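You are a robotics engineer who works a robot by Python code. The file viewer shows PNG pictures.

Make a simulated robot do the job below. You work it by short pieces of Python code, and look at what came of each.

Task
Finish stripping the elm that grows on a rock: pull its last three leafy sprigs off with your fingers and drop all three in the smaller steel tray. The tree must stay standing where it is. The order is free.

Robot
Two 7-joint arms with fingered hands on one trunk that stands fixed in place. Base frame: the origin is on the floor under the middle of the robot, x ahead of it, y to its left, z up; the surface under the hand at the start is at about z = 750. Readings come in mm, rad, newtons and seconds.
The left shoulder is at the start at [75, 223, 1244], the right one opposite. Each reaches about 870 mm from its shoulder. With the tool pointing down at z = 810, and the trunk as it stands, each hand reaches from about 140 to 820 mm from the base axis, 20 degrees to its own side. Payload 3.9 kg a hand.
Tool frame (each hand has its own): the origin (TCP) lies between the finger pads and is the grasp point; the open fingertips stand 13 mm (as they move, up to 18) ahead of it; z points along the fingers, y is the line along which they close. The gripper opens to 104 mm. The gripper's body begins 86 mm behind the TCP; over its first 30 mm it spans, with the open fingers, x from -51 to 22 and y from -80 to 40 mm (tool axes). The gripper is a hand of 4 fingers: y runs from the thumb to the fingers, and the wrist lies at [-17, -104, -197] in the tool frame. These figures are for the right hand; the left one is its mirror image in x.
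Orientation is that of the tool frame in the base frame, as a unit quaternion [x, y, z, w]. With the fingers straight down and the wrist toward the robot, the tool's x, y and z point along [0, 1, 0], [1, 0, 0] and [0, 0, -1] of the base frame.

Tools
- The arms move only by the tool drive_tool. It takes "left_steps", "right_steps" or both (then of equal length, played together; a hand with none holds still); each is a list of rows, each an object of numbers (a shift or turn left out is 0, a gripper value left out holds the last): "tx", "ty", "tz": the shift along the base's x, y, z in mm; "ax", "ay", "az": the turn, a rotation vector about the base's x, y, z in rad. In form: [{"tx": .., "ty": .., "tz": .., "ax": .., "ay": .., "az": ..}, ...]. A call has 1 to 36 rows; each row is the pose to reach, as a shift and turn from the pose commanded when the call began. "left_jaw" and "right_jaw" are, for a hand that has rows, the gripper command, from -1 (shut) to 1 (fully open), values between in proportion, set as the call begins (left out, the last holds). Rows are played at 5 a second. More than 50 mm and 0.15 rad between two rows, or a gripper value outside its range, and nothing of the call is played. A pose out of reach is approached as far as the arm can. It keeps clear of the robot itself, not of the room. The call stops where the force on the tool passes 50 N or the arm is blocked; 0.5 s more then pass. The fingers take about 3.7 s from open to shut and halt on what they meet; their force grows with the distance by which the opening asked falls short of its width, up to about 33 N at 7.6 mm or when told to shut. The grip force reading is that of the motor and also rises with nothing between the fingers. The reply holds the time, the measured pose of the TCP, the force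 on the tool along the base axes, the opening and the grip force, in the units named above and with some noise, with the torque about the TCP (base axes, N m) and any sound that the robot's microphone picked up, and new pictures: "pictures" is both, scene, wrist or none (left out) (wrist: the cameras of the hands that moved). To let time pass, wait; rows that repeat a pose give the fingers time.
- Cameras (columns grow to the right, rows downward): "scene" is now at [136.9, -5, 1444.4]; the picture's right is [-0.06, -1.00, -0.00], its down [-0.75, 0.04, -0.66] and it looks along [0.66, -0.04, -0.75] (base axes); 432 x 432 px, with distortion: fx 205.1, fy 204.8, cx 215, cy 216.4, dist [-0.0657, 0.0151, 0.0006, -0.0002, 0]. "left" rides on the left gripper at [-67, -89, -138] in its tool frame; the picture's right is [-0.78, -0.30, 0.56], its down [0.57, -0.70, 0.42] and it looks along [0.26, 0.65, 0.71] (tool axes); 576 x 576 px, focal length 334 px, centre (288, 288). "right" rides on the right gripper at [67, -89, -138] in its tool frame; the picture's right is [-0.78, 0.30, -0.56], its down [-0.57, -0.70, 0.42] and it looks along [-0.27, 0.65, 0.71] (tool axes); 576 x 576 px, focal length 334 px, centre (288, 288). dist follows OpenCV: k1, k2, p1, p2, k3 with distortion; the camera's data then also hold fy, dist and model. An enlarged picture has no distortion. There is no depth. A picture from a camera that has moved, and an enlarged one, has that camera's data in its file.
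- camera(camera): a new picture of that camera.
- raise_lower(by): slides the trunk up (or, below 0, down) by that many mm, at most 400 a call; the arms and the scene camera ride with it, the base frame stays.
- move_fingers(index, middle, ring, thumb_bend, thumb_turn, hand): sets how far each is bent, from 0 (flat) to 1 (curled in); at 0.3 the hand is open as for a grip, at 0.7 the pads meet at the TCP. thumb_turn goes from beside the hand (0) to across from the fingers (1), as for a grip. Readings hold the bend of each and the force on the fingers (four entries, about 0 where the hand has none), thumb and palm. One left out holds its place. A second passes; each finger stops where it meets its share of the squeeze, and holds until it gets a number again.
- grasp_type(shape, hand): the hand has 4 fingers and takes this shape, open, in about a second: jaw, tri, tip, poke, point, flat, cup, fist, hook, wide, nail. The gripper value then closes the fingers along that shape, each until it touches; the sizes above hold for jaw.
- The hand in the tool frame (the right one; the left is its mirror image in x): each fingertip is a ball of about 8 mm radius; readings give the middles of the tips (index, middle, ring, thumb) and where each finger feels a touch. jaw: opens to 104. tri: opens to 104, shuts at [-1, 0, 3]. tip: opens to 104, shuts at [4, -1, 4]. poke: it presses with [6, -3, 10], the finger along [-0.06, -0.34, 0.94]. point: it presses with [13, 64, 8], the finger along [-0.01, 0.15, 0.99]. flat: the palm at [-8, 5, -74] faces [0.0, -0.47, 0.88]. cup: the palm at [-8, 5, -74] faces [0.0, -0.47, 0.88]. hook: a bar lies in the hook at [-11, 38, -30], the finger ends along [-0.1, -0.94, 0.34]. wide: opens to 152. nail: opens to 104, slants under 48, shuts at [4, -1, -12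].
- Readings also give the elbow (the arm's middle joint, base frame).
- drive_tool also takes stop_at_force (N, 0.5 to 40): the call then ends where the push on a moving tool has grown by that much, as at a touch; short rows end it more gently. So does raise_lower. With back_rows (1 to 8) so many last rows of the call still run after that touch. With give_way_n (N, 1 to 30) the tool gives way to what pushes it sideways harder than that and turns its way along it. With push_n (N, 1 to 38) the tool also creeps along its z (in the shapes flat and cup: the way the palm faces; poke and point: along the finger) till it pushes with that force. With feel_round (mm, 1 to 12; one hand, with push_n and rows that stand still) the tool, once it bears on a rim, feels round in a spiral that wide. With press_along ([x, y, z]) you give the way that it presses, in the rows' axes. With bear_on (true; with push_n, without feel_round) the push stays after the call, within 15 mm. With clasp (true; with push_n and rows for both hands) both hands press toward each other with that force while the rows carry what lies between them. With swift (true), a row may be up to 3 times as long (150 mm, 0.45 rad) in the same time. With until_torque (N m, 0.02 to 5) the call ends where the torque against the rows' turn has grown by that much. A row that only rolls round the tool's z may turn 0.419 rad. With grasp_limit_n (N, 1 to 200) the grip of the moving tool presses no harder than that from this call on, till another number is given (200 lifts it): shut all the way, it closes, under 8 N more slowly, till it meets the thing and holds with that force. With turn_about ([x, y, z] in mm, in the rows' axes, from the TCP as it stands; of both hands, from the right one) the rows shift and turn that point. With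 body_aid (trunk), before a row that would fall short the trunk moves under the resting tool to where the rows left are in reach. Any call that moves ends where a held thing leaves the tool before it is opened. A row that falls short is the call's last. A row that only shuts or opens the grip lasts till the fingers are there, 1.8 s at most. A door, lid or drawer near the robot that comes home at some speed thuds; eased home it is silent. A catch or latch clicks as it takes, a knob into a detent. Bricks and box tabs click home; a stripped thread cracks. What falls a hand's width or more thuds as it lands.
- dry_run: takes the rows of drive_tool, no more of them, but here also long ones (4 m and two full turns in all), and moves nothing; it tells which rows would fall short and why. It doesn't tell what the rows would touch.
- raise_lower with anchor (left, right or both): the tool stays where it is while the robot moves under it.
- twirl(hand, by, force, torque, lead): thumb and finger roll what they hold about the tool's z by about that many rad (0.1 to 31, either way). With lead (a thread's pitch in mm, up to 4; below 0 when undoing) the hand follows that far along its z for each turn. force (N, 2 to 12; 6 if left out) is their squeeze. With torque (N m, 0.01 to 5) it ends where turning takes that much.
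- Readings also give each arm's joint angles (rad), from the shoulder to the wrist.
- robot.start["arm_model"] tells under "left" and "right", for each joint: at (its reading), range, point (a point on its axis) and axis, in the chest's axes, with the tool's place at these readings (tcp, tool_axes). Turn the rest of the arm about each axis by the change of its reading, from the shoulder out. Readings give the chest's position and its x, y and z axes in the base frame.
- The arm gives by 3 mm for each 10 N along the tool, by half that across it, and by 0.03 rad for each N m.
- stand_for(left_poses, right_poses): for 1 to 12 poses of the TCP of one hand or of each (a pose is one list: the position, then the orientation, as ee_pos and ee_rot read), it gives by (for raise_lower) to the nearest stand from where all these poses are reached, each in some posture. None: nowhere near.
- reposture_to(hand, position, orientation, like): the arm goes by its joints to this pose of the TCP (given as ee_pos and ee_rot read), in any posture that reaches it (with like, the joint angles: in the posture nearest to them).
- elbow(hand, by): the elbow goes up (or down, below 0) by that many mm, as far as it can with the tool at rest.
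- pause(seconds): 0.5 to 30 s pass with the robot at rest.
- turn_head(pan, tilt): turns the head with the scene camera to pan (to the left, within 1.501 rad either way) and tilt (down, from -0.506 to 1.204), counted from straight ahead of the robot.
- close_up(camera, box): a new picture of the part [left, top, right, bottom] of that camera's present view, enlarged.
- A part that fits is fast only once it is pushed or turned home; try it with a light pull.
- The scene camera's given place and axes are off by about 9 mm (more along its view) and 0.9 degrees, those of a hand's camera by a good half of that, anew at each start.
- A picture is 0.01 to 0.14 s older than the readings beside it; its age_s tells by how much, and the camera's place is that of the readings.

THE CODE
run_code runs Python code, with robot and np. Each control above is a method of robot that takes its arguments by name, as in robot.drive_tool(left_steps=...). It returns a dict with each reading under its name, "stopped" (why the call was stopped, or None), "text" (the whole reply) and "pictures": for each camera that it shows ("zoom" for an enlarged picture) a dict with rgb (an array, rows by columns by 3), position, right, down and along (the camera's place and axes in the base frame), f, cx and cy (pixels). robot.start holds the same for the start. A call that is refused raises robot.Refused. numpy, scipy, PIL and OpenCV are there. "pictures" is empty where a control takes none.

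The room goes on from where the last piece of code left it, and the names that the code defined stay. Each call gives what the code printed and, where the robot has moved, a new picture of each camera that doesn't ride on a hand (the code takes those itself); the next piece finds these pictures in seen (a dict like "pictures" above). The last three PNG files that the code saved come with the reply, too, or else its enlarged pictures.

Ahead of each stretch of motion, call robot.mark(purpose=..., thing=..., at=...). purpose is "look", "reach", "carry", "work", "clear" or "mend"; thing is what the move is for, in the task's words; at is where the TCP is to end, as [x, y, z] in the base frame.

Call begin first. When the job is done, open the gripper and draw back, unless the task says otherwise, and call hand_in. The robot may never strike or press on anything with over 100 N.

Request:
begin()

```text
The code runs in /workdir/runs/start0.
clock: 0.0
left_ee_pos: [478.2, 372.9, 1232.9]
left_ee_rot: [0.707, 0.707, 0.0, -0.001]
left_wrist_force: [-0.3, -1.0, 0.1]
left_wrist_torque: [0.02, 0.0, -0.02]
left_finger_gap: 103.6
left_gripper_force: 0.1
left_shape: jaw
left_bend: [0.3, 0.3, 0.3, 0.3, 0.98]
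left_finger forces: [0.0, 0.0, 0.0, 0.0, 0.1, 0.0]
left_fingertips: [[-12.5, 59.4, 2.9], [10.6, 60.5, 3.6], [35.1, 60.4, 0.0], [0.6, -60.1, 0.6]]
left_joint angles: [0.258, 1.316, 0.405, 2.215, 1.346, -1.728, 0.592]
left_elbow: [135.3, 502.7, 1192.9]
right_ee_pos: [576.3, -187.5, 1148.8]
right_ee_rot: [0.707, 0.707, 0.0, 0.0]
right_wrist_force: [-0.4, -0.2, -0.8]
right_wrist_torque: [0.0, 0.02, -0.01]
right_finger_gap: 103.6
right_gripper_force: 0.1
right_shape: jaw
right_bend: [0.3, 0.3, 0.3, 0.3, 0.98]
right_finger forces: [0.0, 0.1, 0.1, 0.0, 0.1, 0.0]
right_fingertips: [[11.6, 58.8, 2.4], [-11.9, 60.2, 4.0], [-34.6, 59.1, -0.7], [-0.1, -59.6, 0.8]]
right_joint angles: [1.119, 1.295, -0.728, 1.826, -1.918, 1.393, -2.382]
right_elbow: [255.0, -459.7, 1269.4]
trunk travel left (down, up): [-696.0, 244.0]
chest position: [0.5, -0.6, 1243.4]
chest axes: [[1.0, -0.0002, -0.0001], [0.0002, 1.0, 0.0001], [0.0001, -0.0001, 1.0]]
head pan, tilt: [-0.056, 0.845]
at 0 s; pictures: scene
```

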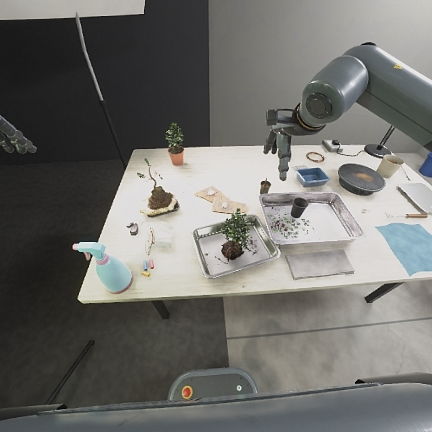

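```python
from PIL import Image
import json
def save(p,name,scale=1):
    im=Image.fromarray(np.asarray(p['rgb']).astype(np.uint8))
    if scale!=1: im=im.resize((int(im.width*scale),int(im.height*scale)),Image.LANCZOS)
    im.save(name)
def info(p): return {k:(np.round(v,4).tolist() if k!='model' else v) for k,v in p.items() if k!='rgb'}
print(robot.start.keys())
print(info(robot.start['pictures']['scene']))
z1=robot.close_up(camera='scene',box=[120,145,200,225]); print(z1['text']); z1=z1['pictures']['zoom']; save(z1,'z1.png'); print(info(z1))
z2=robot.close_up(camera='scene',box=[180,170,370,300])['pictures']['zoom']; save(z2,'z2.png')
z3=robot.close_up(camera='scene',box=[60,110,260,310])['pictures']['zoom']; save(z3,'z3.png')
```

```text
dict_keys(['stopped', 'text', 'clock', 'left_ee_pos', 'left_ee_rot', 'left_wrist_force', 'left_wrist_torque', 'left_finger_gap', 'left_gripper_force', 'left_shape', 'left_bend', 'left_finger forces', 'left_fingertips', 'left_joint angles', 'left_elbow', 'right_ee_pos', 'right_ee_rot', 'right_wrist_force', 'right_wrist_torque', 'right_finger_gap', 'right_gripper_force', 'right_shape', 'right_bend', 'right_finger forces', 'right_fingertips', 'right_joint angles', 'right_elbow', 'trunk travel left (down, up)', 'chest position', 'chest axes', 'head pan, tilt', 'pictures', 'arm_model'])
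{'position': [136.9, -5.0, 1444.4], 'right': [-0.0558, -0.9984, -0.0001], 'down': [-0.747, 0.0418, -0.6635], 'along': [0.6625, -0.037, -0.7482], 'f': 205.1, 'cx': 215.0, 'cy': 216.4, 'fy': 204.8, 'dist': [-0.0657, 0.0151, 0.0006, -0.0002, 0.0], 'model': 'radial', 'age_s': 0.033}
5.27 times; it has an f, cx and cy of its own
{'position': [136.9, -5.0, 1444.4], 'right': [-0.0558, -0.9984, -0.0001], 'down': [-0.747, 0.0418, -0.6635], 'along': [0.6625, -0.037, -0.7482], 'f': 1080.4, 'cx': 511.1, 'cy': 385.6, 'age_s': 0.033}
at 0 s; pictures: z1.png, z2.png, z3.png
```

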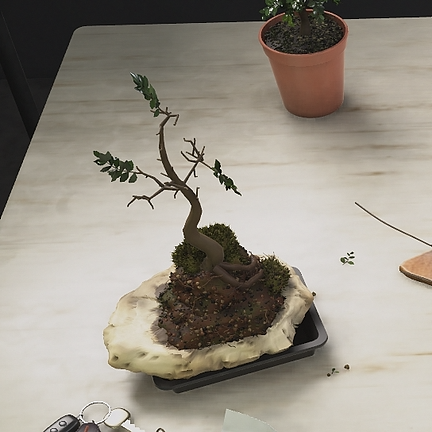

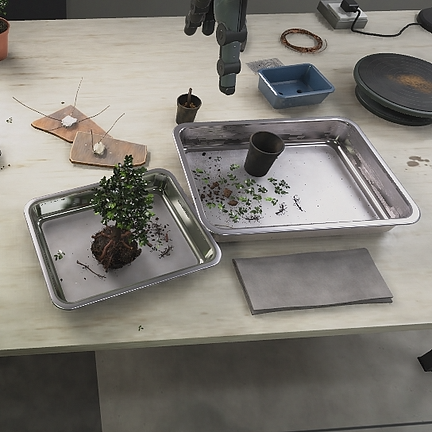

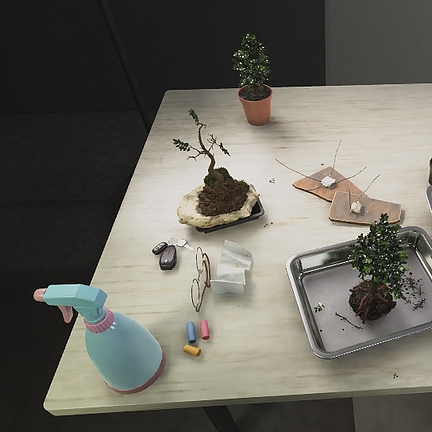

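```python
def ray(p,u,v):
    import cv2
    f=p['f']; fy=p.get('fy',f)
    if 'dist' in p:
        K=np.array([[f,0,p['cx']],[0,fy,p['cy']],[0,0,1]])
        x,y=cv2.undistortPoints(np.array([[[u,v]]],float),K,np.array(p['dist']))[0,0]
    else: x=(u-p['cx'])/f; y=(v-p['cy'])/fy
    d=np.array(p['along'])+x*np.array(p['right'])+y*np.array(p['down'])
    return np.array(p['position'],float), d/np.linalg.norm(d)
def onz(p,u,v,z=750):
    o,d=ray(p,u,v); return o+d*(z-o[2])/d[2]
def proj(p,X):
    r=np.array(X,float)-np.array(p['position']); zz=r@np.array(p['along'])
    return np.stack([p['cx']+p['f']*(r@np.array(p['right']))/zz, p['cy']+p.get('fy',p['f'])*(r@np.array(p['down']))/zz],-1)
def tri(obs):
    A=np.zeros((3,3));b=np.zeros(3);rs=[]
    for p,u,v in obs:
        o,d=ray(p,u,v);M=np.eye(3)-np.outer(d,d);A+=M;b+=M@o;rs.append((o,M))
    X=np.linalg.solve(A,b)
    return X,[round(float(np.linalg.norm(M@(X-o))),1) for o,M in rs]
print(onz(z1,215,320,780), onz(z1,215,265,820))
for uv in [(25,205),(165,168),(222,258),(55,310)]: print('small',onz(z2,*uv,780))
for uv in [(175,125),(350,118),(420,220),(207,235)]: print('large',onz(z2,*uv,790))
L0=robot.camera(camera='left')['pictures']['left']; save(L0,'l0.png'); print(info(L0))
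R0=robot.camera(camera='right')['pictures']['right']; save(R0,'r0.png'); print(info(R0))
z4=robot.close_up(camera='scene',box=[128,150,178,200])['pictures']['zoom']; save(z4,'z4.png',2); print(info(z4))
print(json.dumps(robot.start['arm_model'],default=lambda a:np.array(a).tolist()))
```

```text
[815.62569801 214.70837265 780.        ] [841.94733619 209.85580437 820.        ]
small [651.67793073  63.91276008 780.        ]
small [ 729.28203534 -213.39198153  780.        ]
small [ 519.81273133 -271.68925631  780.        ]
small [442.89441173  12.85834493 780.        ]
large [ 843.07781918 -254.88334421  790.        ]
large [ 844.07709262 -641.34343621  790.        ]
large [ 570.8498386  -641.00105954  790.        ]
large [ 560.59835697 -253.98093326  790.        ]
{'position': [388.9, 304.6, 1370.6], 'right': [-0.2973, -0.7757, -0.5566], 'down': [-0.7011, 0.5731, -0.4243], 'along': [0.6482, 0.2641, -0.7142], 'f': 334.2, 'cx': 288.0, 'cy': 288.0, 'age_s': 0.038}
{'position': [488.1, -120.9, 1286.2], 'right': [0.2963, -0.7762, 0.5565], 'down': [-0.7017, -0.5722, -0.4246], 'along': [0.648, -0.2647, -0.7141], 'f': 334.2, 'cx': 288.0, 'cy': 288.0, 'age_s': 0.018}
{'position': [136.9, -5.0, 1444.4], 'right': [-0.0558, -0.9984, -0.0001], 'down': [-0.747, 0.0418, -0.6635], 'along': [0.6625, -0.037, -0.7482], 'f': 1718.1, 'cx': 742.2, 'cy': 568.5, 'age_s': 0.033}
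{"left": {"at": [0.25831, 1.31511, 0.40527, 2.21552, 1.346, -1.72718, 0.59202], "range": [[-1.15192, 2.96706], [-0.40143, 2.56563], [-2.56563, 2.56563], [0.03491, 2.51327], [-2.86234, 2.86234], [-2.00713, 2.00713], [-3.00197, 3.00197]], "point": [[69.9, 153.7, 0.0], [75.1, 223.0, 0.7], [86.8, 306.5, -19.8], [138.0, 502.3, -49.9], [216.7, 465.6, 22.5], [374.1, 388.9, 186.4], [407.2, 388.9, 142.4]], "axis": [[0.0, -0.9554, -0.2954], [0.9668, -0.0755, 0.2442], [-0.1348, -0.9623, 0.2362], [0.5808, -0.2699, -0.768], [-0.5607, 0.5514, -0.6177], [-0.4459, -0.8297, -0.3359], [-0.6019, 0.0002, 0.7985]], "slides": [false, false, false, false, false, false, false], "tcp": [478.6, 372.1, -10.2], "tool_axes": [[0.0002, 1.0, 0.0], [1.0, -0.0002, 0.0002], [0.0002, 0.0, -1.0]]}, "right": {"at": [1.11876, 1.29451, -0.7271, 1.82579, -1.91742, 1.39207, -2.38237], "range": [[-1.15192, 2.96706], [-0.40143, 2.56563], [-2.56563, 2.56563], [0.03491, 2.51327], [-2.86234, 2.86234], [-2.00713, 2.00713], [-3.00197, 3.00197]], "point": [[69.9, -153.4, 0.1], [88.3, -219.5, 11.1], [130.9, -295.1, 12.9], [254.7, -457.4, 26.1], [349.0, -405.1, 60.3], [472.1, -203.5, 101.5], [505.2, -203.5, 57.6]], "axis": [[0.0, -0.9553, 0.2956], [-0.4366, -0.2659, -0.8594], [0.4902, -0.8713, 0.0206], [-0.2734, -0.1313, 0.9529], [0.6772, 0.6773, 0.2876], [-0.5497, 0.7255, -0.4142], [0.6017, 0.0, -0.7987]], "slides": [false, false, false, false, false, false, false], "tcp": [576.5, -186.7, -95.0], "tool_axes": [[0.0002, 1.0, 0.0001], [1.0, -0.0002, -0.0001], [-0.0001, 0.0001, -1.0]]}}
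at 0 s; pictures: l0.png, r0.png, z4.png
```

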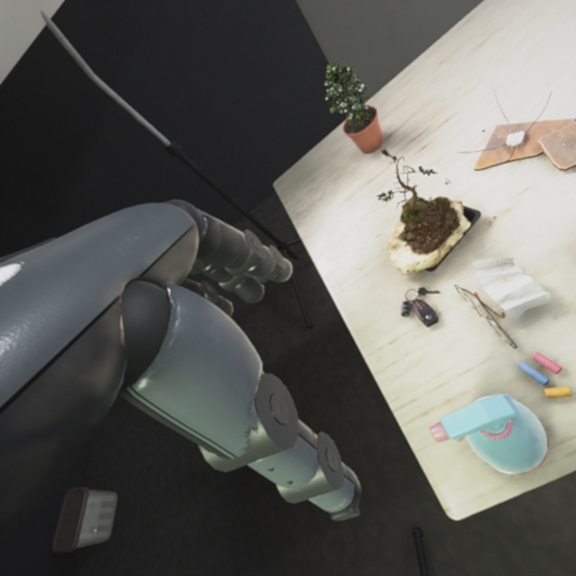

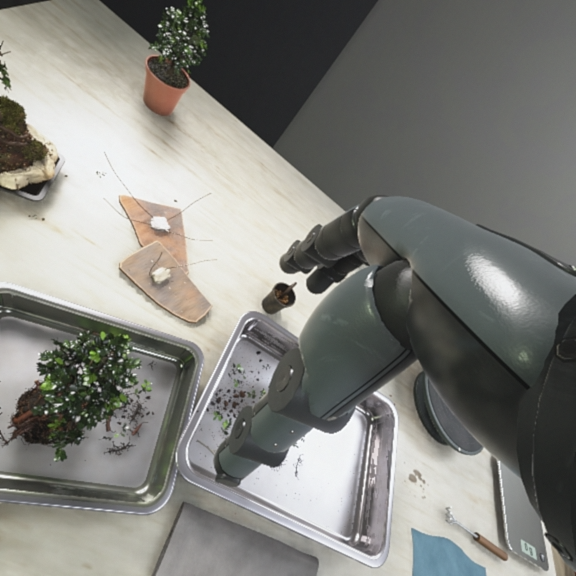

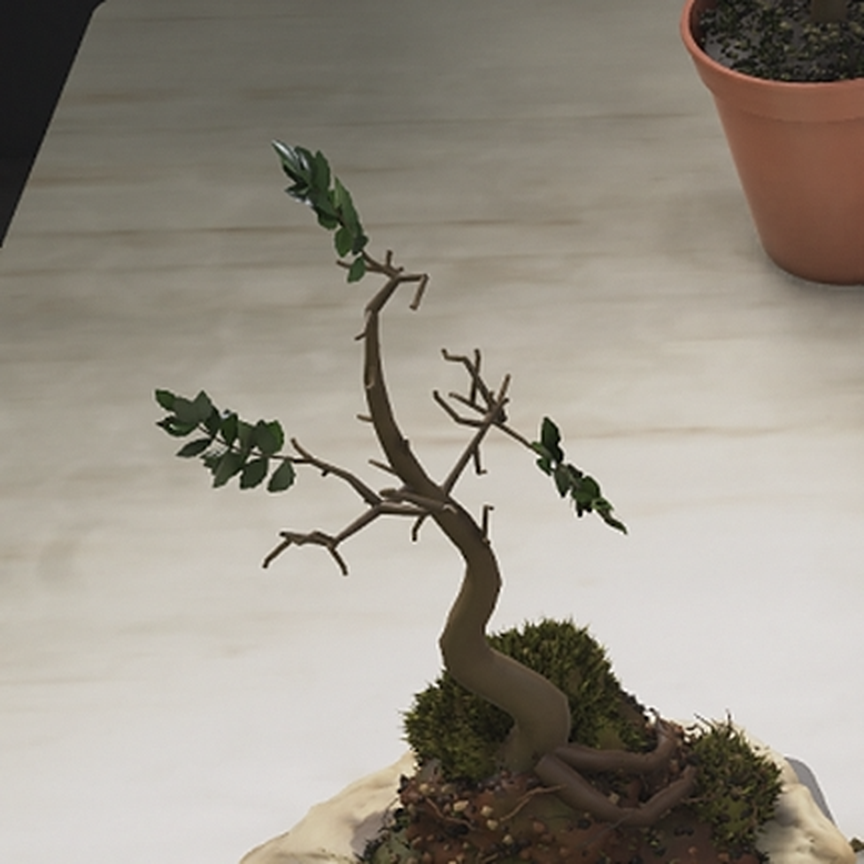

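```python
z5=robot.close_up(camera='left',box=[360,135,456,231])['pictures']['zoom']; save(z5,'z5.png',1.5); print(info(z5),z5['rgb'].shape)
z6=robot.close_up(camera='right',box=[0,20,96,116])['pictures']['zoom']; save(z6,'z6.png',1.5); print(info(z6))
z7=robot.close_up(camera='left',box=[350,130,510,290])['pictures']['zoom']; save(z7,'z7.png',1.5); print(info(z7))
```

```text
{'position': [388.9, 304.6, 1370.6], 'right': [-0.2973, -0.7757, -0.5566], 'down': [-0.7011, 0.5731, -0.4243], 'along': [0.6482, 0.2641, -0.7142], 'f': 2005.1, 'cx': -432.0, 'cy': 918.0, 'age_s': 0.038} (576, 576, 3)
{'position': [488.1, -120.9, 1286.2], 'right': [0.2963, -0.7762, 0.5565], 'down': [-0.7017, -0.5722, -0.4246], 'along': [0.648, -0.2647, -0.7141], 'f': 2005.1, 'cx': 1728.0, 'cy': 1608.0, 'age_s': 0.018}
{'position': [388.9, 304.6, 1370.6], 'right': [-0.2973, -0.7757, -0.5566], 'down': [-0.7011, 0.5731, -0.4243], 'along': [0.6482, 0.2641, -0.7142], 'f': 1203.0, 'cx': -223.2, 'cy': 568.8, 'age_s': 0.038}
at 0 s; pictures: z5.png, z6.png, z7.png
```

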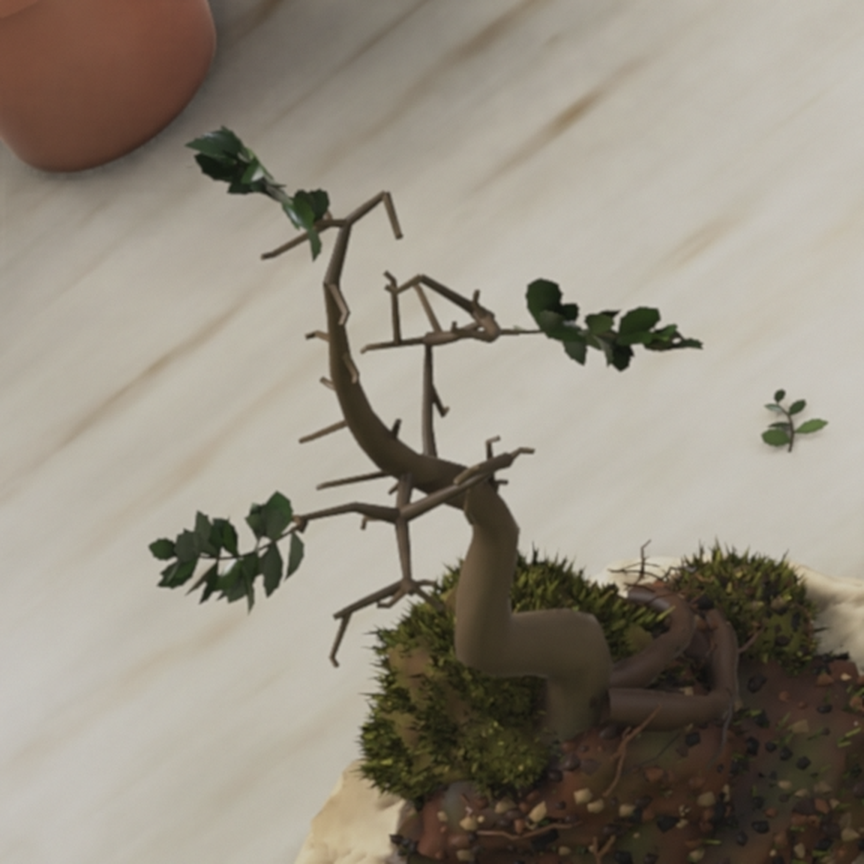

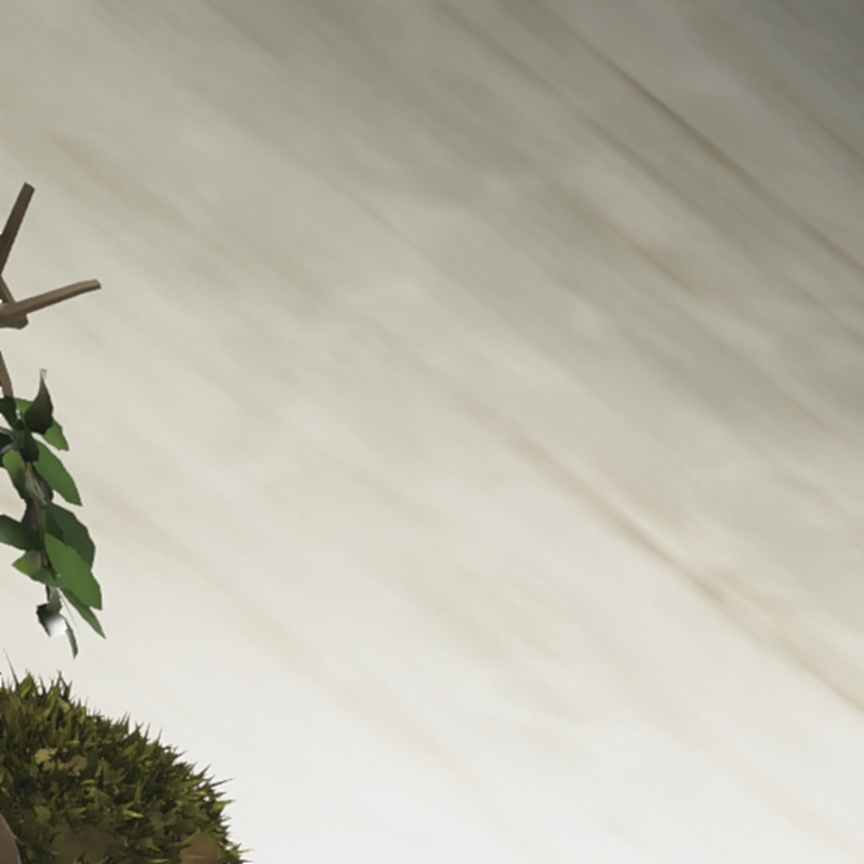

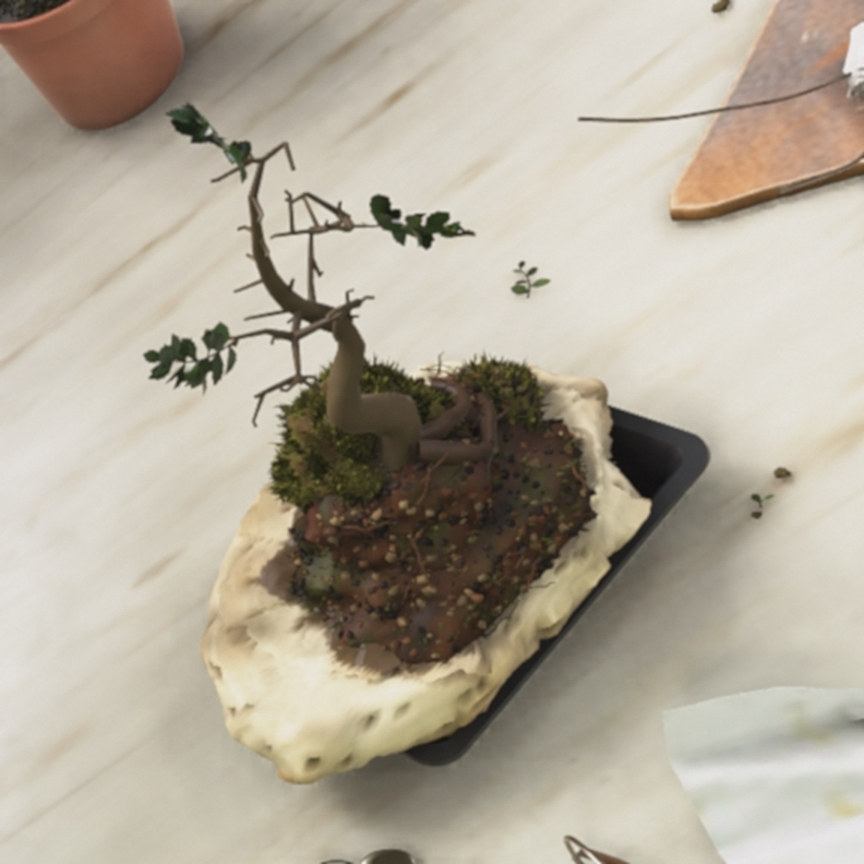

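```python
np.set_printoptions(precision=1,suppress=True,linewidth=150)
def S(p,u,v,s): return (p,(u+.5)/s-.5,(v+.5)/s-.5)
pts={
'top_tip':[(274,141),(187,146)],
'top_base':[(368,262),(322,220)],
'top_fork':[(398,278),(345,222)],
'top_elbow':[(426,276),(387,194)],
'top_elbowend':[(414,308),(399,237)],
'left_tip':[(155,392),(150,546)],
'left_base':[(303,460),(303,520)],
'right_tip':[(627,533),(703,346),(76,657)],
'right_base':[(497,423),(497,332)],
'right_leaf1':[(531,446),(540,331),(10,397)],
'lowtwig':[(265,568),(336,665)],
'lowfork':[(332,543),(408,585)],
'trunkelbow':[(445,655),(460,660)],
'root':[(537,765),(607,705)],
}
P={}
for k,v in pts.items():
    obs=[S(z4,*v[0],2),S(z5,*v[1],1.5)]
    X,e=tri(obs);P[k]=X; print(k,X,e)
    if len(v)>2:
        print('  3:',*tri(obs+[S(z6,*v[2],1.5)]),'  LR:',*tri([obs[1],S(z6,*v[2],1.5)]))
print('table sprig',*tri([(z1,348,260),S(z5,792,430,1.5)]), *tri([(R0,101,174),S(z5,792,425,1.5)]))
print('wire end',*tri([(z1,355,203),S(z7,579,119,1.5)]), *tri([(R0,105,152),S(z7,579,119,1.5)]))
print('slab corner',*tri([(z1,399,268),S(z7,671,210,1.5)]), *tri([(R0,119,197),S(z7,671,210,1.5)]))
```

```text
top_tip [ 795.   216.2 1038.5] [0.9, 0.9]
top_base [ 793.7  203.1 1009.3] [1.4, 1.4]
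top_fork [ 797.9  198.9 1002.1] [1.3, 1.3]
top_elbow [ 795.   192.  1004.1] [1.1, 1.1]
top_elbowend [ 789.1  194.6 1000. ] [1.3, 1.3]
left_tip [781.6 253.5 985.6] [1.4, 1.4]
left_base [788.3 228.4 961.1] [1.5, 1.5]
right_tip [783.1 158.2 941.1] [1.5, 1.5]
  3: [795.4 156.4 930.5] [5.5, 2.8, 3.4]   LR: [796.4 153.3 930. ] [0.9, 0.9]
right_base [794.2 184.8 964.3] [0.8, 0.8]
right_leaf1 [794.1 178.4 957.9] [1.0, 1.0]
  3: [809.6 176.8 945.6] [6.2, 3.4, 4.1]   LR: [810.8 173.5 944.8] [1.7, 1.7]
lowtwig [771.  238.2 944.3] [1.6, 1.6]
lowfork [770.6 221.5 950.8] [1.3, 1.3]
trunkelbow [799.  213.  893.2] [1.5, 1.5]
root [789.6 194.7 865.8] [2.5, 2.5]
table sprig [898.1 103.2 773.5] [2.5, 2.5] [916.1  96.2 760.6] [2.0, 2.0]
wire end [863.6  85.3 867.7] [2.8, 2.8] [878.8  78.5 856.6] [0.7, 0.7]
slab corner [879.9  54.9 779.5] [4.0, 4.0] [895.7  46.8 766.2] [0.2, 0.2]
at 0 s; pictures: none, as the robot has not moved
```

```python
def cu(cam,box): return robot.close_up(camera=cam,box=[int(b) for b in box])['pictures']['zoom']
f1=cu('left',[215,220,311,316]); f2=cu('left',[285,440,381,536])
Image.fromarray(np.hstack([f1['rgb'],f2['rgb']]).astype(np.uint8)).save('f.png')
t1=cu('right',[0,275,250,525]); save(t1,'t1.png',1.5)
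t2=cu('scene',[185,195,285,295]); save(t2,'t2.png',2)
tilesL0=[cu('left',[x,y,x+144,y+144]) for x,y in [(310,50),(432,60),(370,140),(432,230),(380,240),(432,340),(415,390)]]
print('bottle nozzle',*tri([(z3,36,295),(L0,432,433)]))
print('bottle head back',*tri([(z3,103,291),(L0,509,396)]))
print('table corner',*tri([(z3,45,406),(L0,452,518)]))
```

```text
bottle nozzle [461.9 367.5 977.2] [2.0, 2.0]
bottle head back [461.8 283.9 976.6] [0.3, 0.3]
table corner [396.9 437.3 765.5] [1.9, 1.9]
at 0 s; pictures: f.png, t1.png, t2.png
```

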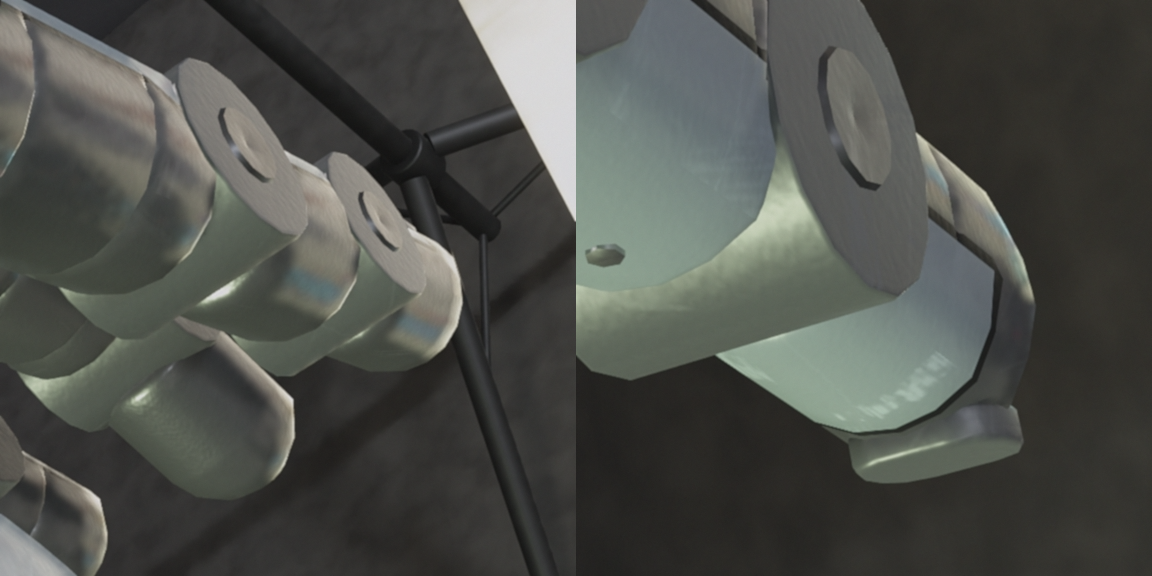

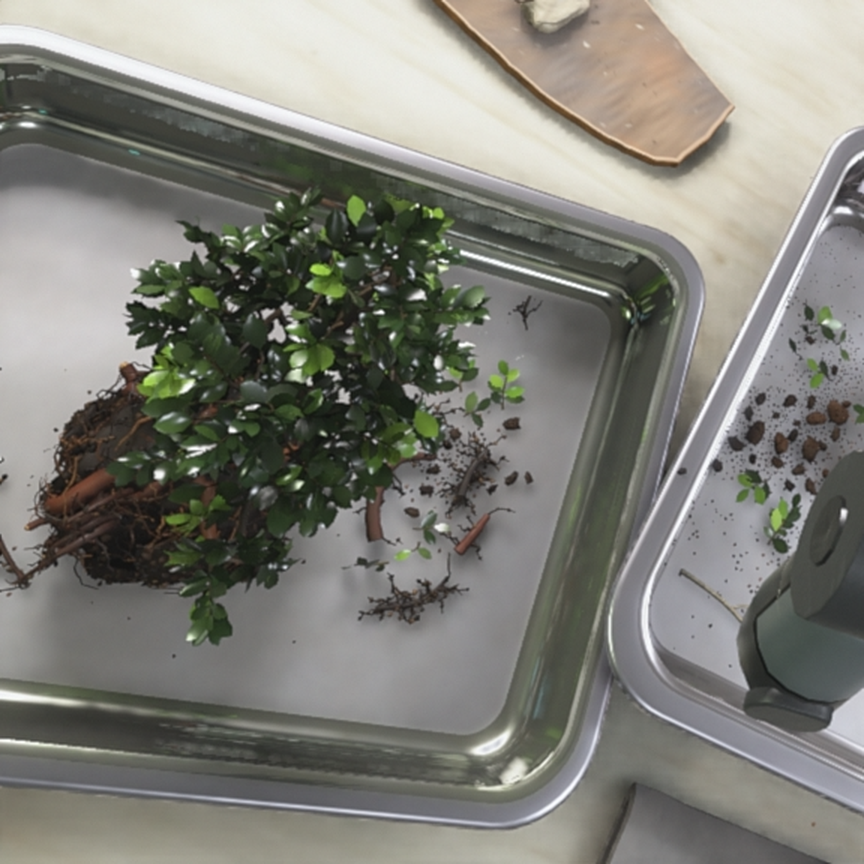

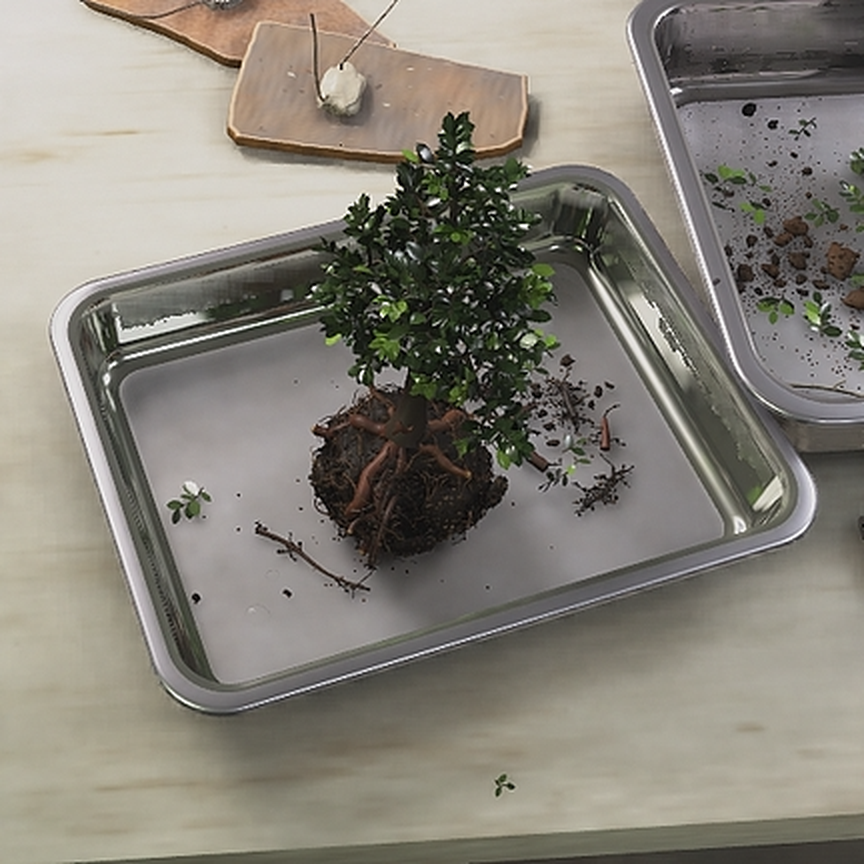

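```python
from scipy.spatial.transform import Rotation as Rot
from scipy.optimize import least_squares
print('red stick',*tri([S(t1,460,551,1.5),S(t2,606,447,2)]))
print('slab c',*tri([S(t1,733,108,1.5),S(t2,527,76,2)]))
print('bush low leaf',*tri([S(t1,200,640,1.5),S(t2,503,467,2)]))
print('bush top',*tri([S(t1,430,215,1.5),S(t2,457,117,2)]))
print('rim dot',*tri([S(t1,682,470,1.5),S(t2,716,282,2)]))
for uv in [(120,380),(215,685),(580,258),(730,535),(220,430),(310,460)]: print('floor',uv,onz(*S(t2,*uv,2),757))
for uv in [(55,300),(185,712),(605,168),(817,525)]: print('rim',uv,onz(*S(t2,*uv,2),800))
def frame(z,y):
    z=np.array(z,float);z/=np.linalg.norm(z);y=np.array(y,float);y=y-z*(y@z);y/=np.linalg.norm(y)
    return np.stack([np.cross(y,z),y,z],1)
AM=robot.start['arm_model']
def fk(side,q,chest=np.array([0.5,-0.6,1243.4])):
    m=AM[side];R=np.eye(3);t=np.zeros(3);pts=[]
    for i in range(7):
        p=np.array(m['point'][i]);a=np.array(m['axis'][i]);pts.append(R@p+t+chest)
        Ri=Rot.from_rotvec(a*(q[i]-m['at'][i])).as_matrix()
        t=t+R@(p-Ri@p);R=R@Ri
    return R@np.array(m['tcp'])+t+chest,R@np.array(m['tool_axes']).T,np.array(pts)
def row(p0,R0_,p,R):
    rv=Rot.from_matrix(R@R0_.T).as_rotvec();d=np.array(p)-p0
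    return dict(tx=float(d[0]),ty=float(d[1]),tz=float(d[2]),ax=float(rv[0]),ay=float(rv[1]),az=float(rv[2]))
cmdp=np.array(robot.start['left_ee_pos']);cmdR=Rot.from_quat(robot.start['left_ee_rot']).as_matrix()
def unit(v): v=np.array(v,float);return v/np.linalg.norm(v)
aL=unit(P['left_tip']-P['left_base']);aT=unit(P['top_tip']-P['top_base']);aR=unit(P['right_tip']-P['right_base'])
np.set_printoptions(precision=2)
print(aL,aT,aR)
for name,p,z,a,s in [('L',[800,236,962],[0.45,-0.6,-0.66],aL,0),('T',[810,205,1012],[0.35,-0.65,-0.67],aT,0),('R1',[803,165,940],[0.9,0,-0.43],aR,1),('R2',[803,165,940],[0.9,0,-0.43],aR,-1)]:
    y=np.cross(a,z)*s if s else [1,0.3,0]
    R=frame(z,y)
    print(name,R.T, robot.dry_run(left_steps=[row(cmdp,cmdR,np.array(p)-80*R[:,2],R),row(cmdp,cmdR,p,R)])['text'])
```

```text
red stick [ 583.5 -194.6  741.6] [0.7, 0.7]
slab c [ 825.1 -195.   749.7] [0.0, 0.0]
bush low leaf [ 516.9 -127.9  834. ] [1.5, 1.5]
bush top [ 621.9 -111.6  933.5] [1.3, 1.3]
rim dot [ 635.9 -248.3  797.8] [1.0, 1.0]
floor (120, 380) [624.1  34.3 757. ]
floor (215, 685) [465.9  -5.1 757. ]
floor (580, 258) [ 686.5 -199.3  757. ]
floor (730, 535) [ 524.4 -237.8  757. ]
floor (220, 430) [592.9 -12.4 757. ]
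floor (310, 460) [574.2 -53.3 757. ]
rim (55, 300) [640.7  62.  800. ]
rim (185, 712) [434.8   7.1 800. ]
rim (605, 168) [ 708.7 -209.8  800. ]
rim (817, 525) [ 502.9 -261.   800. ]
[-0.19  0.7   0.69] [0.04 0.41 0.91] [-0.3  -0.72 -0.63]
L [[-0.2   0.66 -0.73]
 [ 0.87  0.46  0.18]
 [ 0.45 -0.6  -0.66]] every row is in reach
left fingertips at the last pose, as now bent (base frame): [[856.0, 252.0, 980.0], [852.0, 267.0, 962.0], [846.0, 286.0, 948.0], [749.0, 207.0, 951.0]]
T [[-0.2   0.65 -0.73]
 [ 0.92  0.39  0.1 ]
 [ 0.35 -0.65 -0.67]] every row is in reach
left fingertips at the last pose, as now bent (base frame): [[868.0, 217.0, 1025.0], [865.0, 232.0, 1008.0], [859.0, 250.0, 993.0], [756.0, 180.0, 1006.0]]
R1 [[ 0.3   0.72  0.63]
 [ 0.31 -0.69  0.65]
 [ 0.9   0.   -0.43]] every row is in reach
left fingertips at the last pose, as now bent (base frame): [[821.0, 114.0, 970.0], [829.0, 130.0, 985.0], [833.0, 148.0, 1001.0], [786.0, 206.0, 901.0]]
R2 [[-0.3  -0.72 -0.63]
 [-0.31  0.69 -0.65]
 [ 0.9   0.   -0.43]] left hand would fall short: row 2 (row 2: the arm would meet the robot's body; short by 16.0 mm and 0.0 rad; another posture of the arm reaches the last pose; with body_aid the robot looks for a place from which the rows are in reach)
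left fingertips at the last pose, as now bent (base frame): [[791.0, 214.0, 908.0], [785.0, 198.0, 893.0], [774.0, 181.0, 880.0], [823.0, 122.0, 979.0]]
at 0 s; pictures: scene
```

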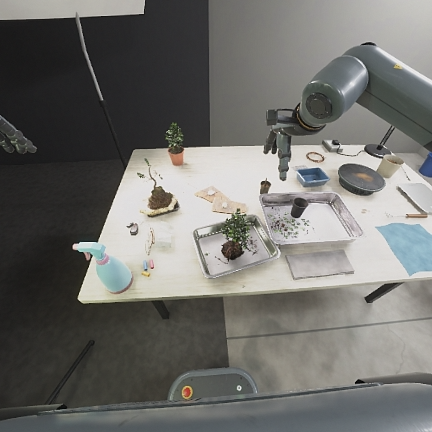

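```python
from scipy.interpolate import CubicSpline, PchipInterpolator
from scipy.spatial.transform import Slerp, RotationSpline
def plan(way,step=35,astep=0.11,nmin=3,p0=None,R0_=None):
    p0=cmdp if p0 is None else p0; R0_=cmdR if R0_ is None else R0_
    ps=[p0]+[np.array(w[0],float) for w in way];Rs=Rot.from_matrix(np.array([R0_]+[w[1] for w in way]))
    d=[max(np.linalg.norm(ps[i+1]-ps[i])/step,(Rs[i+1]*Rs[i].inv()).magnitude()/astep,1e-3) for i in range(len(way))]
    s=np.r_[0,np.cumsum(d)]
    ss=np.linspace(0,s[-1],400)
    pp=PchipInterpolator(s,np.array(ps))(ss); RR=Slerp(s,Rs)(np.clip(ss,0,s[-1]))
    dd=np.maximum(np.linalg.norm(np.diff(pp,axis=0),axis=1)/step,(RR[1:]*RR[:-1].inv()).magnitude()/astep)+1e-9
    c=np.r_[0,np.cumsum(dd)]
    n=nmin
    while True:
        k=np.arange(n);w=np.minimum(1,np.minimum((k+0.7)/2.7,(n-k-0.5)/3))
        if w.sum()>=c[-1]: break
        n+=1
    tt=np.interp(np.cumsum(w)/w.sum()*c[-1],c,ss);tt[-1]=s[-1]
    return list(zip(PchipInterpolator(s,np.array(ps))(tt),Slerp(s,Rs)(np.clip(tt,0,s[-1])).as_matrix()))
def rows_of(poses): return [row(cmdp,cmdR,p,R) for p,R in poses]
def show(r):
    print('\n'.join(l for l in r['text'].split('\n') if not l.startswith(('right_','chest axes','head pan','trunk travel'))))
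def meas(r): return np.array(r['left_ee_pos']),Rot.from_quat(r['left_ee_rot']).as_matrix()
log=[]
def go(poses,**kw):
    global cmdp,cmdR,last
    r=robot.drive_tool(left_steps=rows_of(poses),**kw);last=r;log.append(r)
    if r['stopped']: print('STOPPED',r['stopped']); cmdp,cmdR=meas(r)
    else: cmdp,cmdR=np.array(poses[-1][0]),poses[-1][1]
    show(r);return r
RL=frame([0.27,-0.8,-0.54],[0.9,0.42,-0.17])
pre=np.array([798,238,964])-95*RL[:,2]
ps=plan([(pre,RL)]);print(len(ps),pre)
print(robot.dry_run(left_steps=rows_of(ps+[(np.array([800,236,962]),RL)]))['text'])
robot.mark(purpose='reach',thing='left leafy sprig of the elm',at=pre.tolist())
r=robot.grasp_type(shape='tip',hand='left');show(r);rtip=r
L1=robot.camera(camera='left')['pictures']['left'];save(L1,'l1.png')
f3=cu('left',[215,220,311,316]); f4=cu('left',[285,440,381,536])
```

```text
14 [ 772.41  313.83 1015.18]
every row is in reach
left fingertips at the last pose, as now bent (base frame): [[858.0, 252.0, 961.0], [851.0, 262.0, 941.0], [842.0, 275.0, 923.0], [747.0, 209.0, 972.0]]
clock: 0.9
left_ee_pos: [478.0, 373.0, 1233.0]
left_ee_rot: [0.707, 0.707, 0.0, -0.001]
left_wrist_force: [-0.2, -0.3, 0.7]
left_wrist_torque: [-0.03, 0.01, -0.02]
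left_finger_gap: 98.4
left_gripper_force: 0.0
left_shape: tip
left_bend: [0.32, 0.9, 0.92, 0.3, 0.98]
left_finger forces: [0.1, 0.0, 0.0, 0.0, 0.0, 0.1]
left_fingertips: [[-12.2, 58.5, 3.2], [11.1, -3.1, -41.1], [29.5, -7.9, -48.4], [0.6, -60.1, 0.6]]
left_joint angles: [0.258, 1.316, 0.405, 2.215, 1.346, -1.728, 0.592]
left_elbow: [135.3, 502.7, 1192.9]
chest position: [0.5, -0.6, 1243.4]
at 1 s; pictures: scene, l1.png
```

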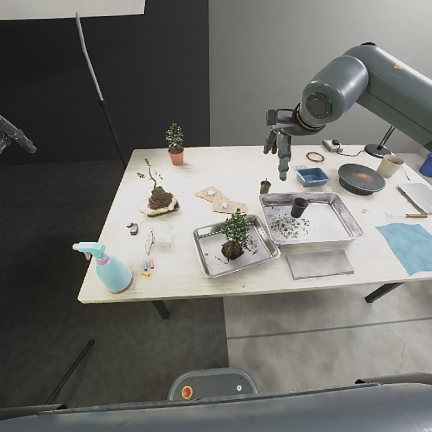

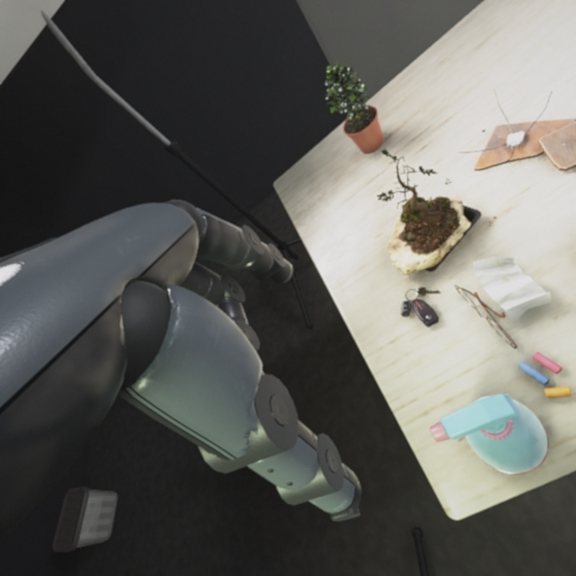

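```python
r=go(ps,left_jaw=-0.42,pictures='wrist');L2=r['pictures']['left'];save(L2,'l2.png',1.5);r2=r
print(info(L2))
def cu_at(cam,p,X,size):
    u,v=proj(p,X);n=p['rgb'].shape[0]
    x0=int(np.clip(u-size/2,0,n-size));y0=int(np.clip(v-size/2,0,n-size))
    return cu(cam,[x0,y0,x0+size,y0+size])
a1=cu_at('left',L2,[800,200,960],230);save(a1,'a1.png',1.5)
s1=cu('scene',[90,120,190,220]);save(s1,'s1.png',2)
```

```text
clock: 4.2
left_ee_pos: [773.8, 311.6, 1016.4]
left_ee_rot: [0.438, 0.761, -0.317, 0.36]
left_wrist_force: [-0.1, -0.2, 0.8]
left_wrist_torque: [0.02, 0.05, 0.02]
left_finger_gap: 28.1
left_gripper_force: 0.1
left_shape: tip
left_bend: [0.58, 0.93, 0.95, 0.6, 1.0]
left_finger forces: [0.1, 0.0, 0.1, 0.1, 0.0, 0.1]
left_fingertips: [[-9.3, 21.5, 4.4], [10.9, -2.8, -46.2], [29.8, -6.7, -53.6], [0.5, -23.3, 3.5]]
left_joint angles: [0.672, 0.663, -0.126, 1.162, 1.15, -0.906, 0.801]
left_elbow: [274.5, 370.5, 1091.7]
left joints allow a turn about the tool's z of: [0.698, -1.047]
chest position: [0.6, -0.7, 1243.5]
{'position': [680.3, 356.1, 1160.9], 'right': [0.1633, -0.9065, 0.3894], 'down': [-0.7157, -0.3805, -0.5857], 'along': [0.679, -0.183, -0.711], 'f': 334.2, 'cx': 288.0, 'cy': 288.0, 'age_s': 0.047}
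at 4 s; pictures: scene, l2.png, a1.png, s1.png
```

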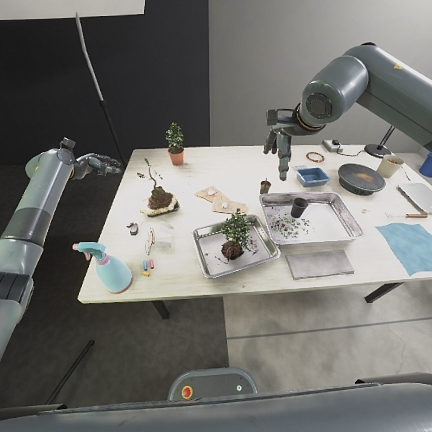

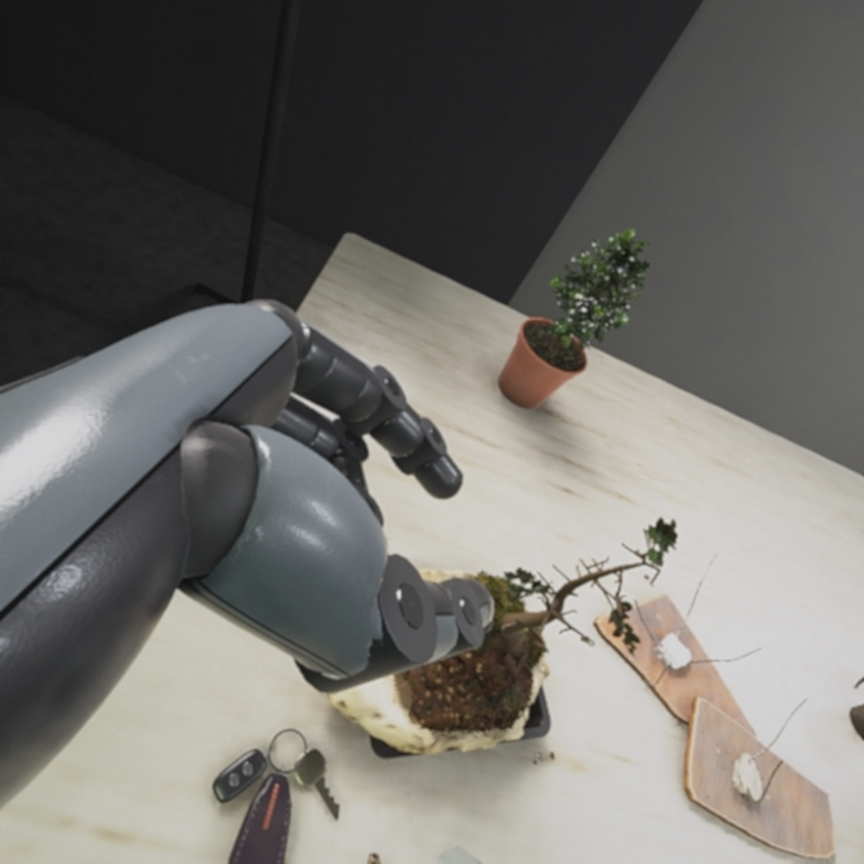

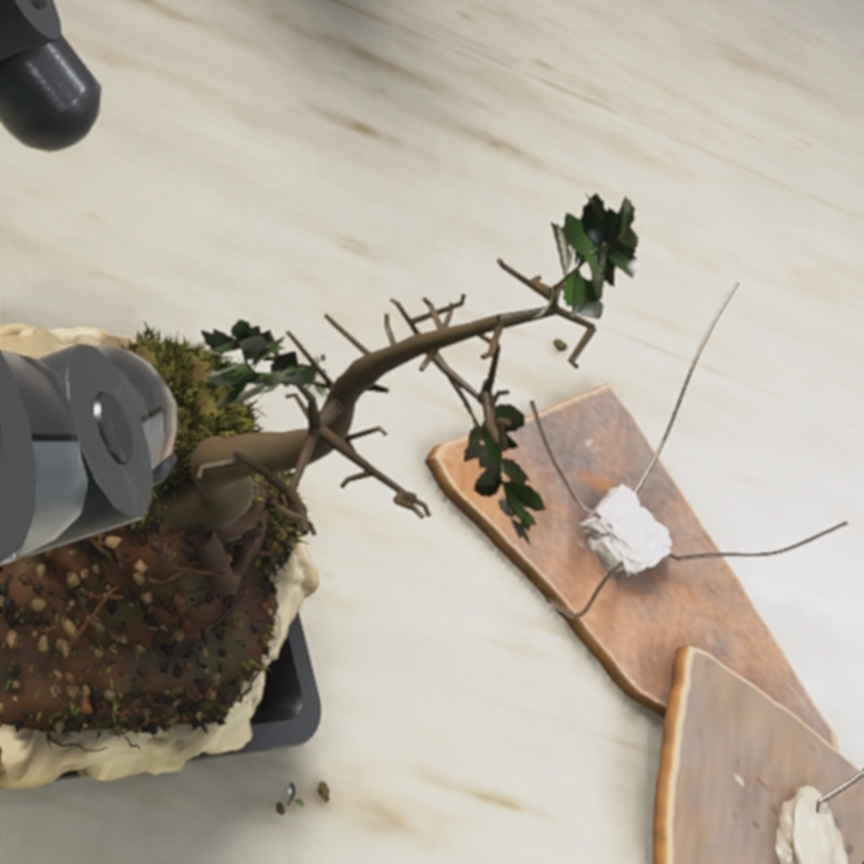

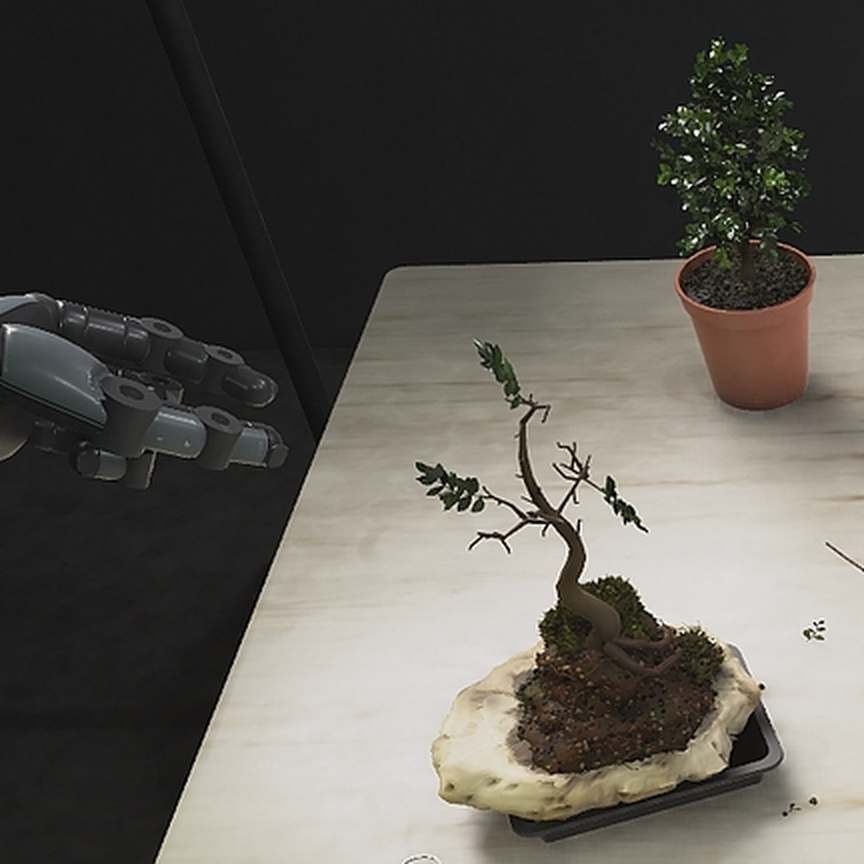

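```python
L2=robot.camera(camera='left')['pictures']['left'];print(info(L2),info(a1))
b1=cu('left',[318,348,414,444]);save(b1,'b1.png',1.5)
b2=cu('left',[365,340,461,436]);save(b2,'b2.png',1.5)
f5=cu('left',[245,270,341,366])
s2=cu('scene',[95,145,135,185])
Image.fromarray(np.hstack([f5['rgb'],np.array(Image.fromarray(s2['rgb'].astype(np.uint8)).resize((576,576)))]).astype(np.uint8)).save('f.png')
p,R=meas(r2);tips=p+np.array(r2['left_fingertips'])@R.T
print(tips,proj(f5,tips),proj(s2,tips)*576/432+[576,0])
```

```text
{'position': [680.3, 356.1, 1160.9], 'right': [0.1633, -0.9065, 0.3894], 'down': [-0.7157, -0.3805, -0.5857], 'along': [0.679, -0.183, -0.711], 'f': 334.2, 'cx': 288.0, 'cy': 288.0, 'age_s': 0.047} {'position': [680.3, 356.1, 1160.9], 'right': [0.1633, -0.9065, 0.3894], 'down': [-0.7157, -0.3805, -0.5857], 'along': [0.679, -0.183, -0.711], 'f': 836.9, 'cx': 15.0, 'cy': -12.5, 'age_s': 0.047}
[[ 797.53  312.96 1018.1 ]
 [ 754.93  352.03 1032.84]
 [ 742.68  364.58 1021.9 ]
 [ 753.74  299.34 1017.99]] [[ 286.03  279.25]
 [-220.39  433.73]
 [-483.39  589.62]
 [ 354.58  761.37]] [[927.05 266.43]
 [706.63 317.22]
 [659.09 383.52]
 [936.82 361.99]]
at 4 s; pictures: b1.png, b2.png, f.png
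```

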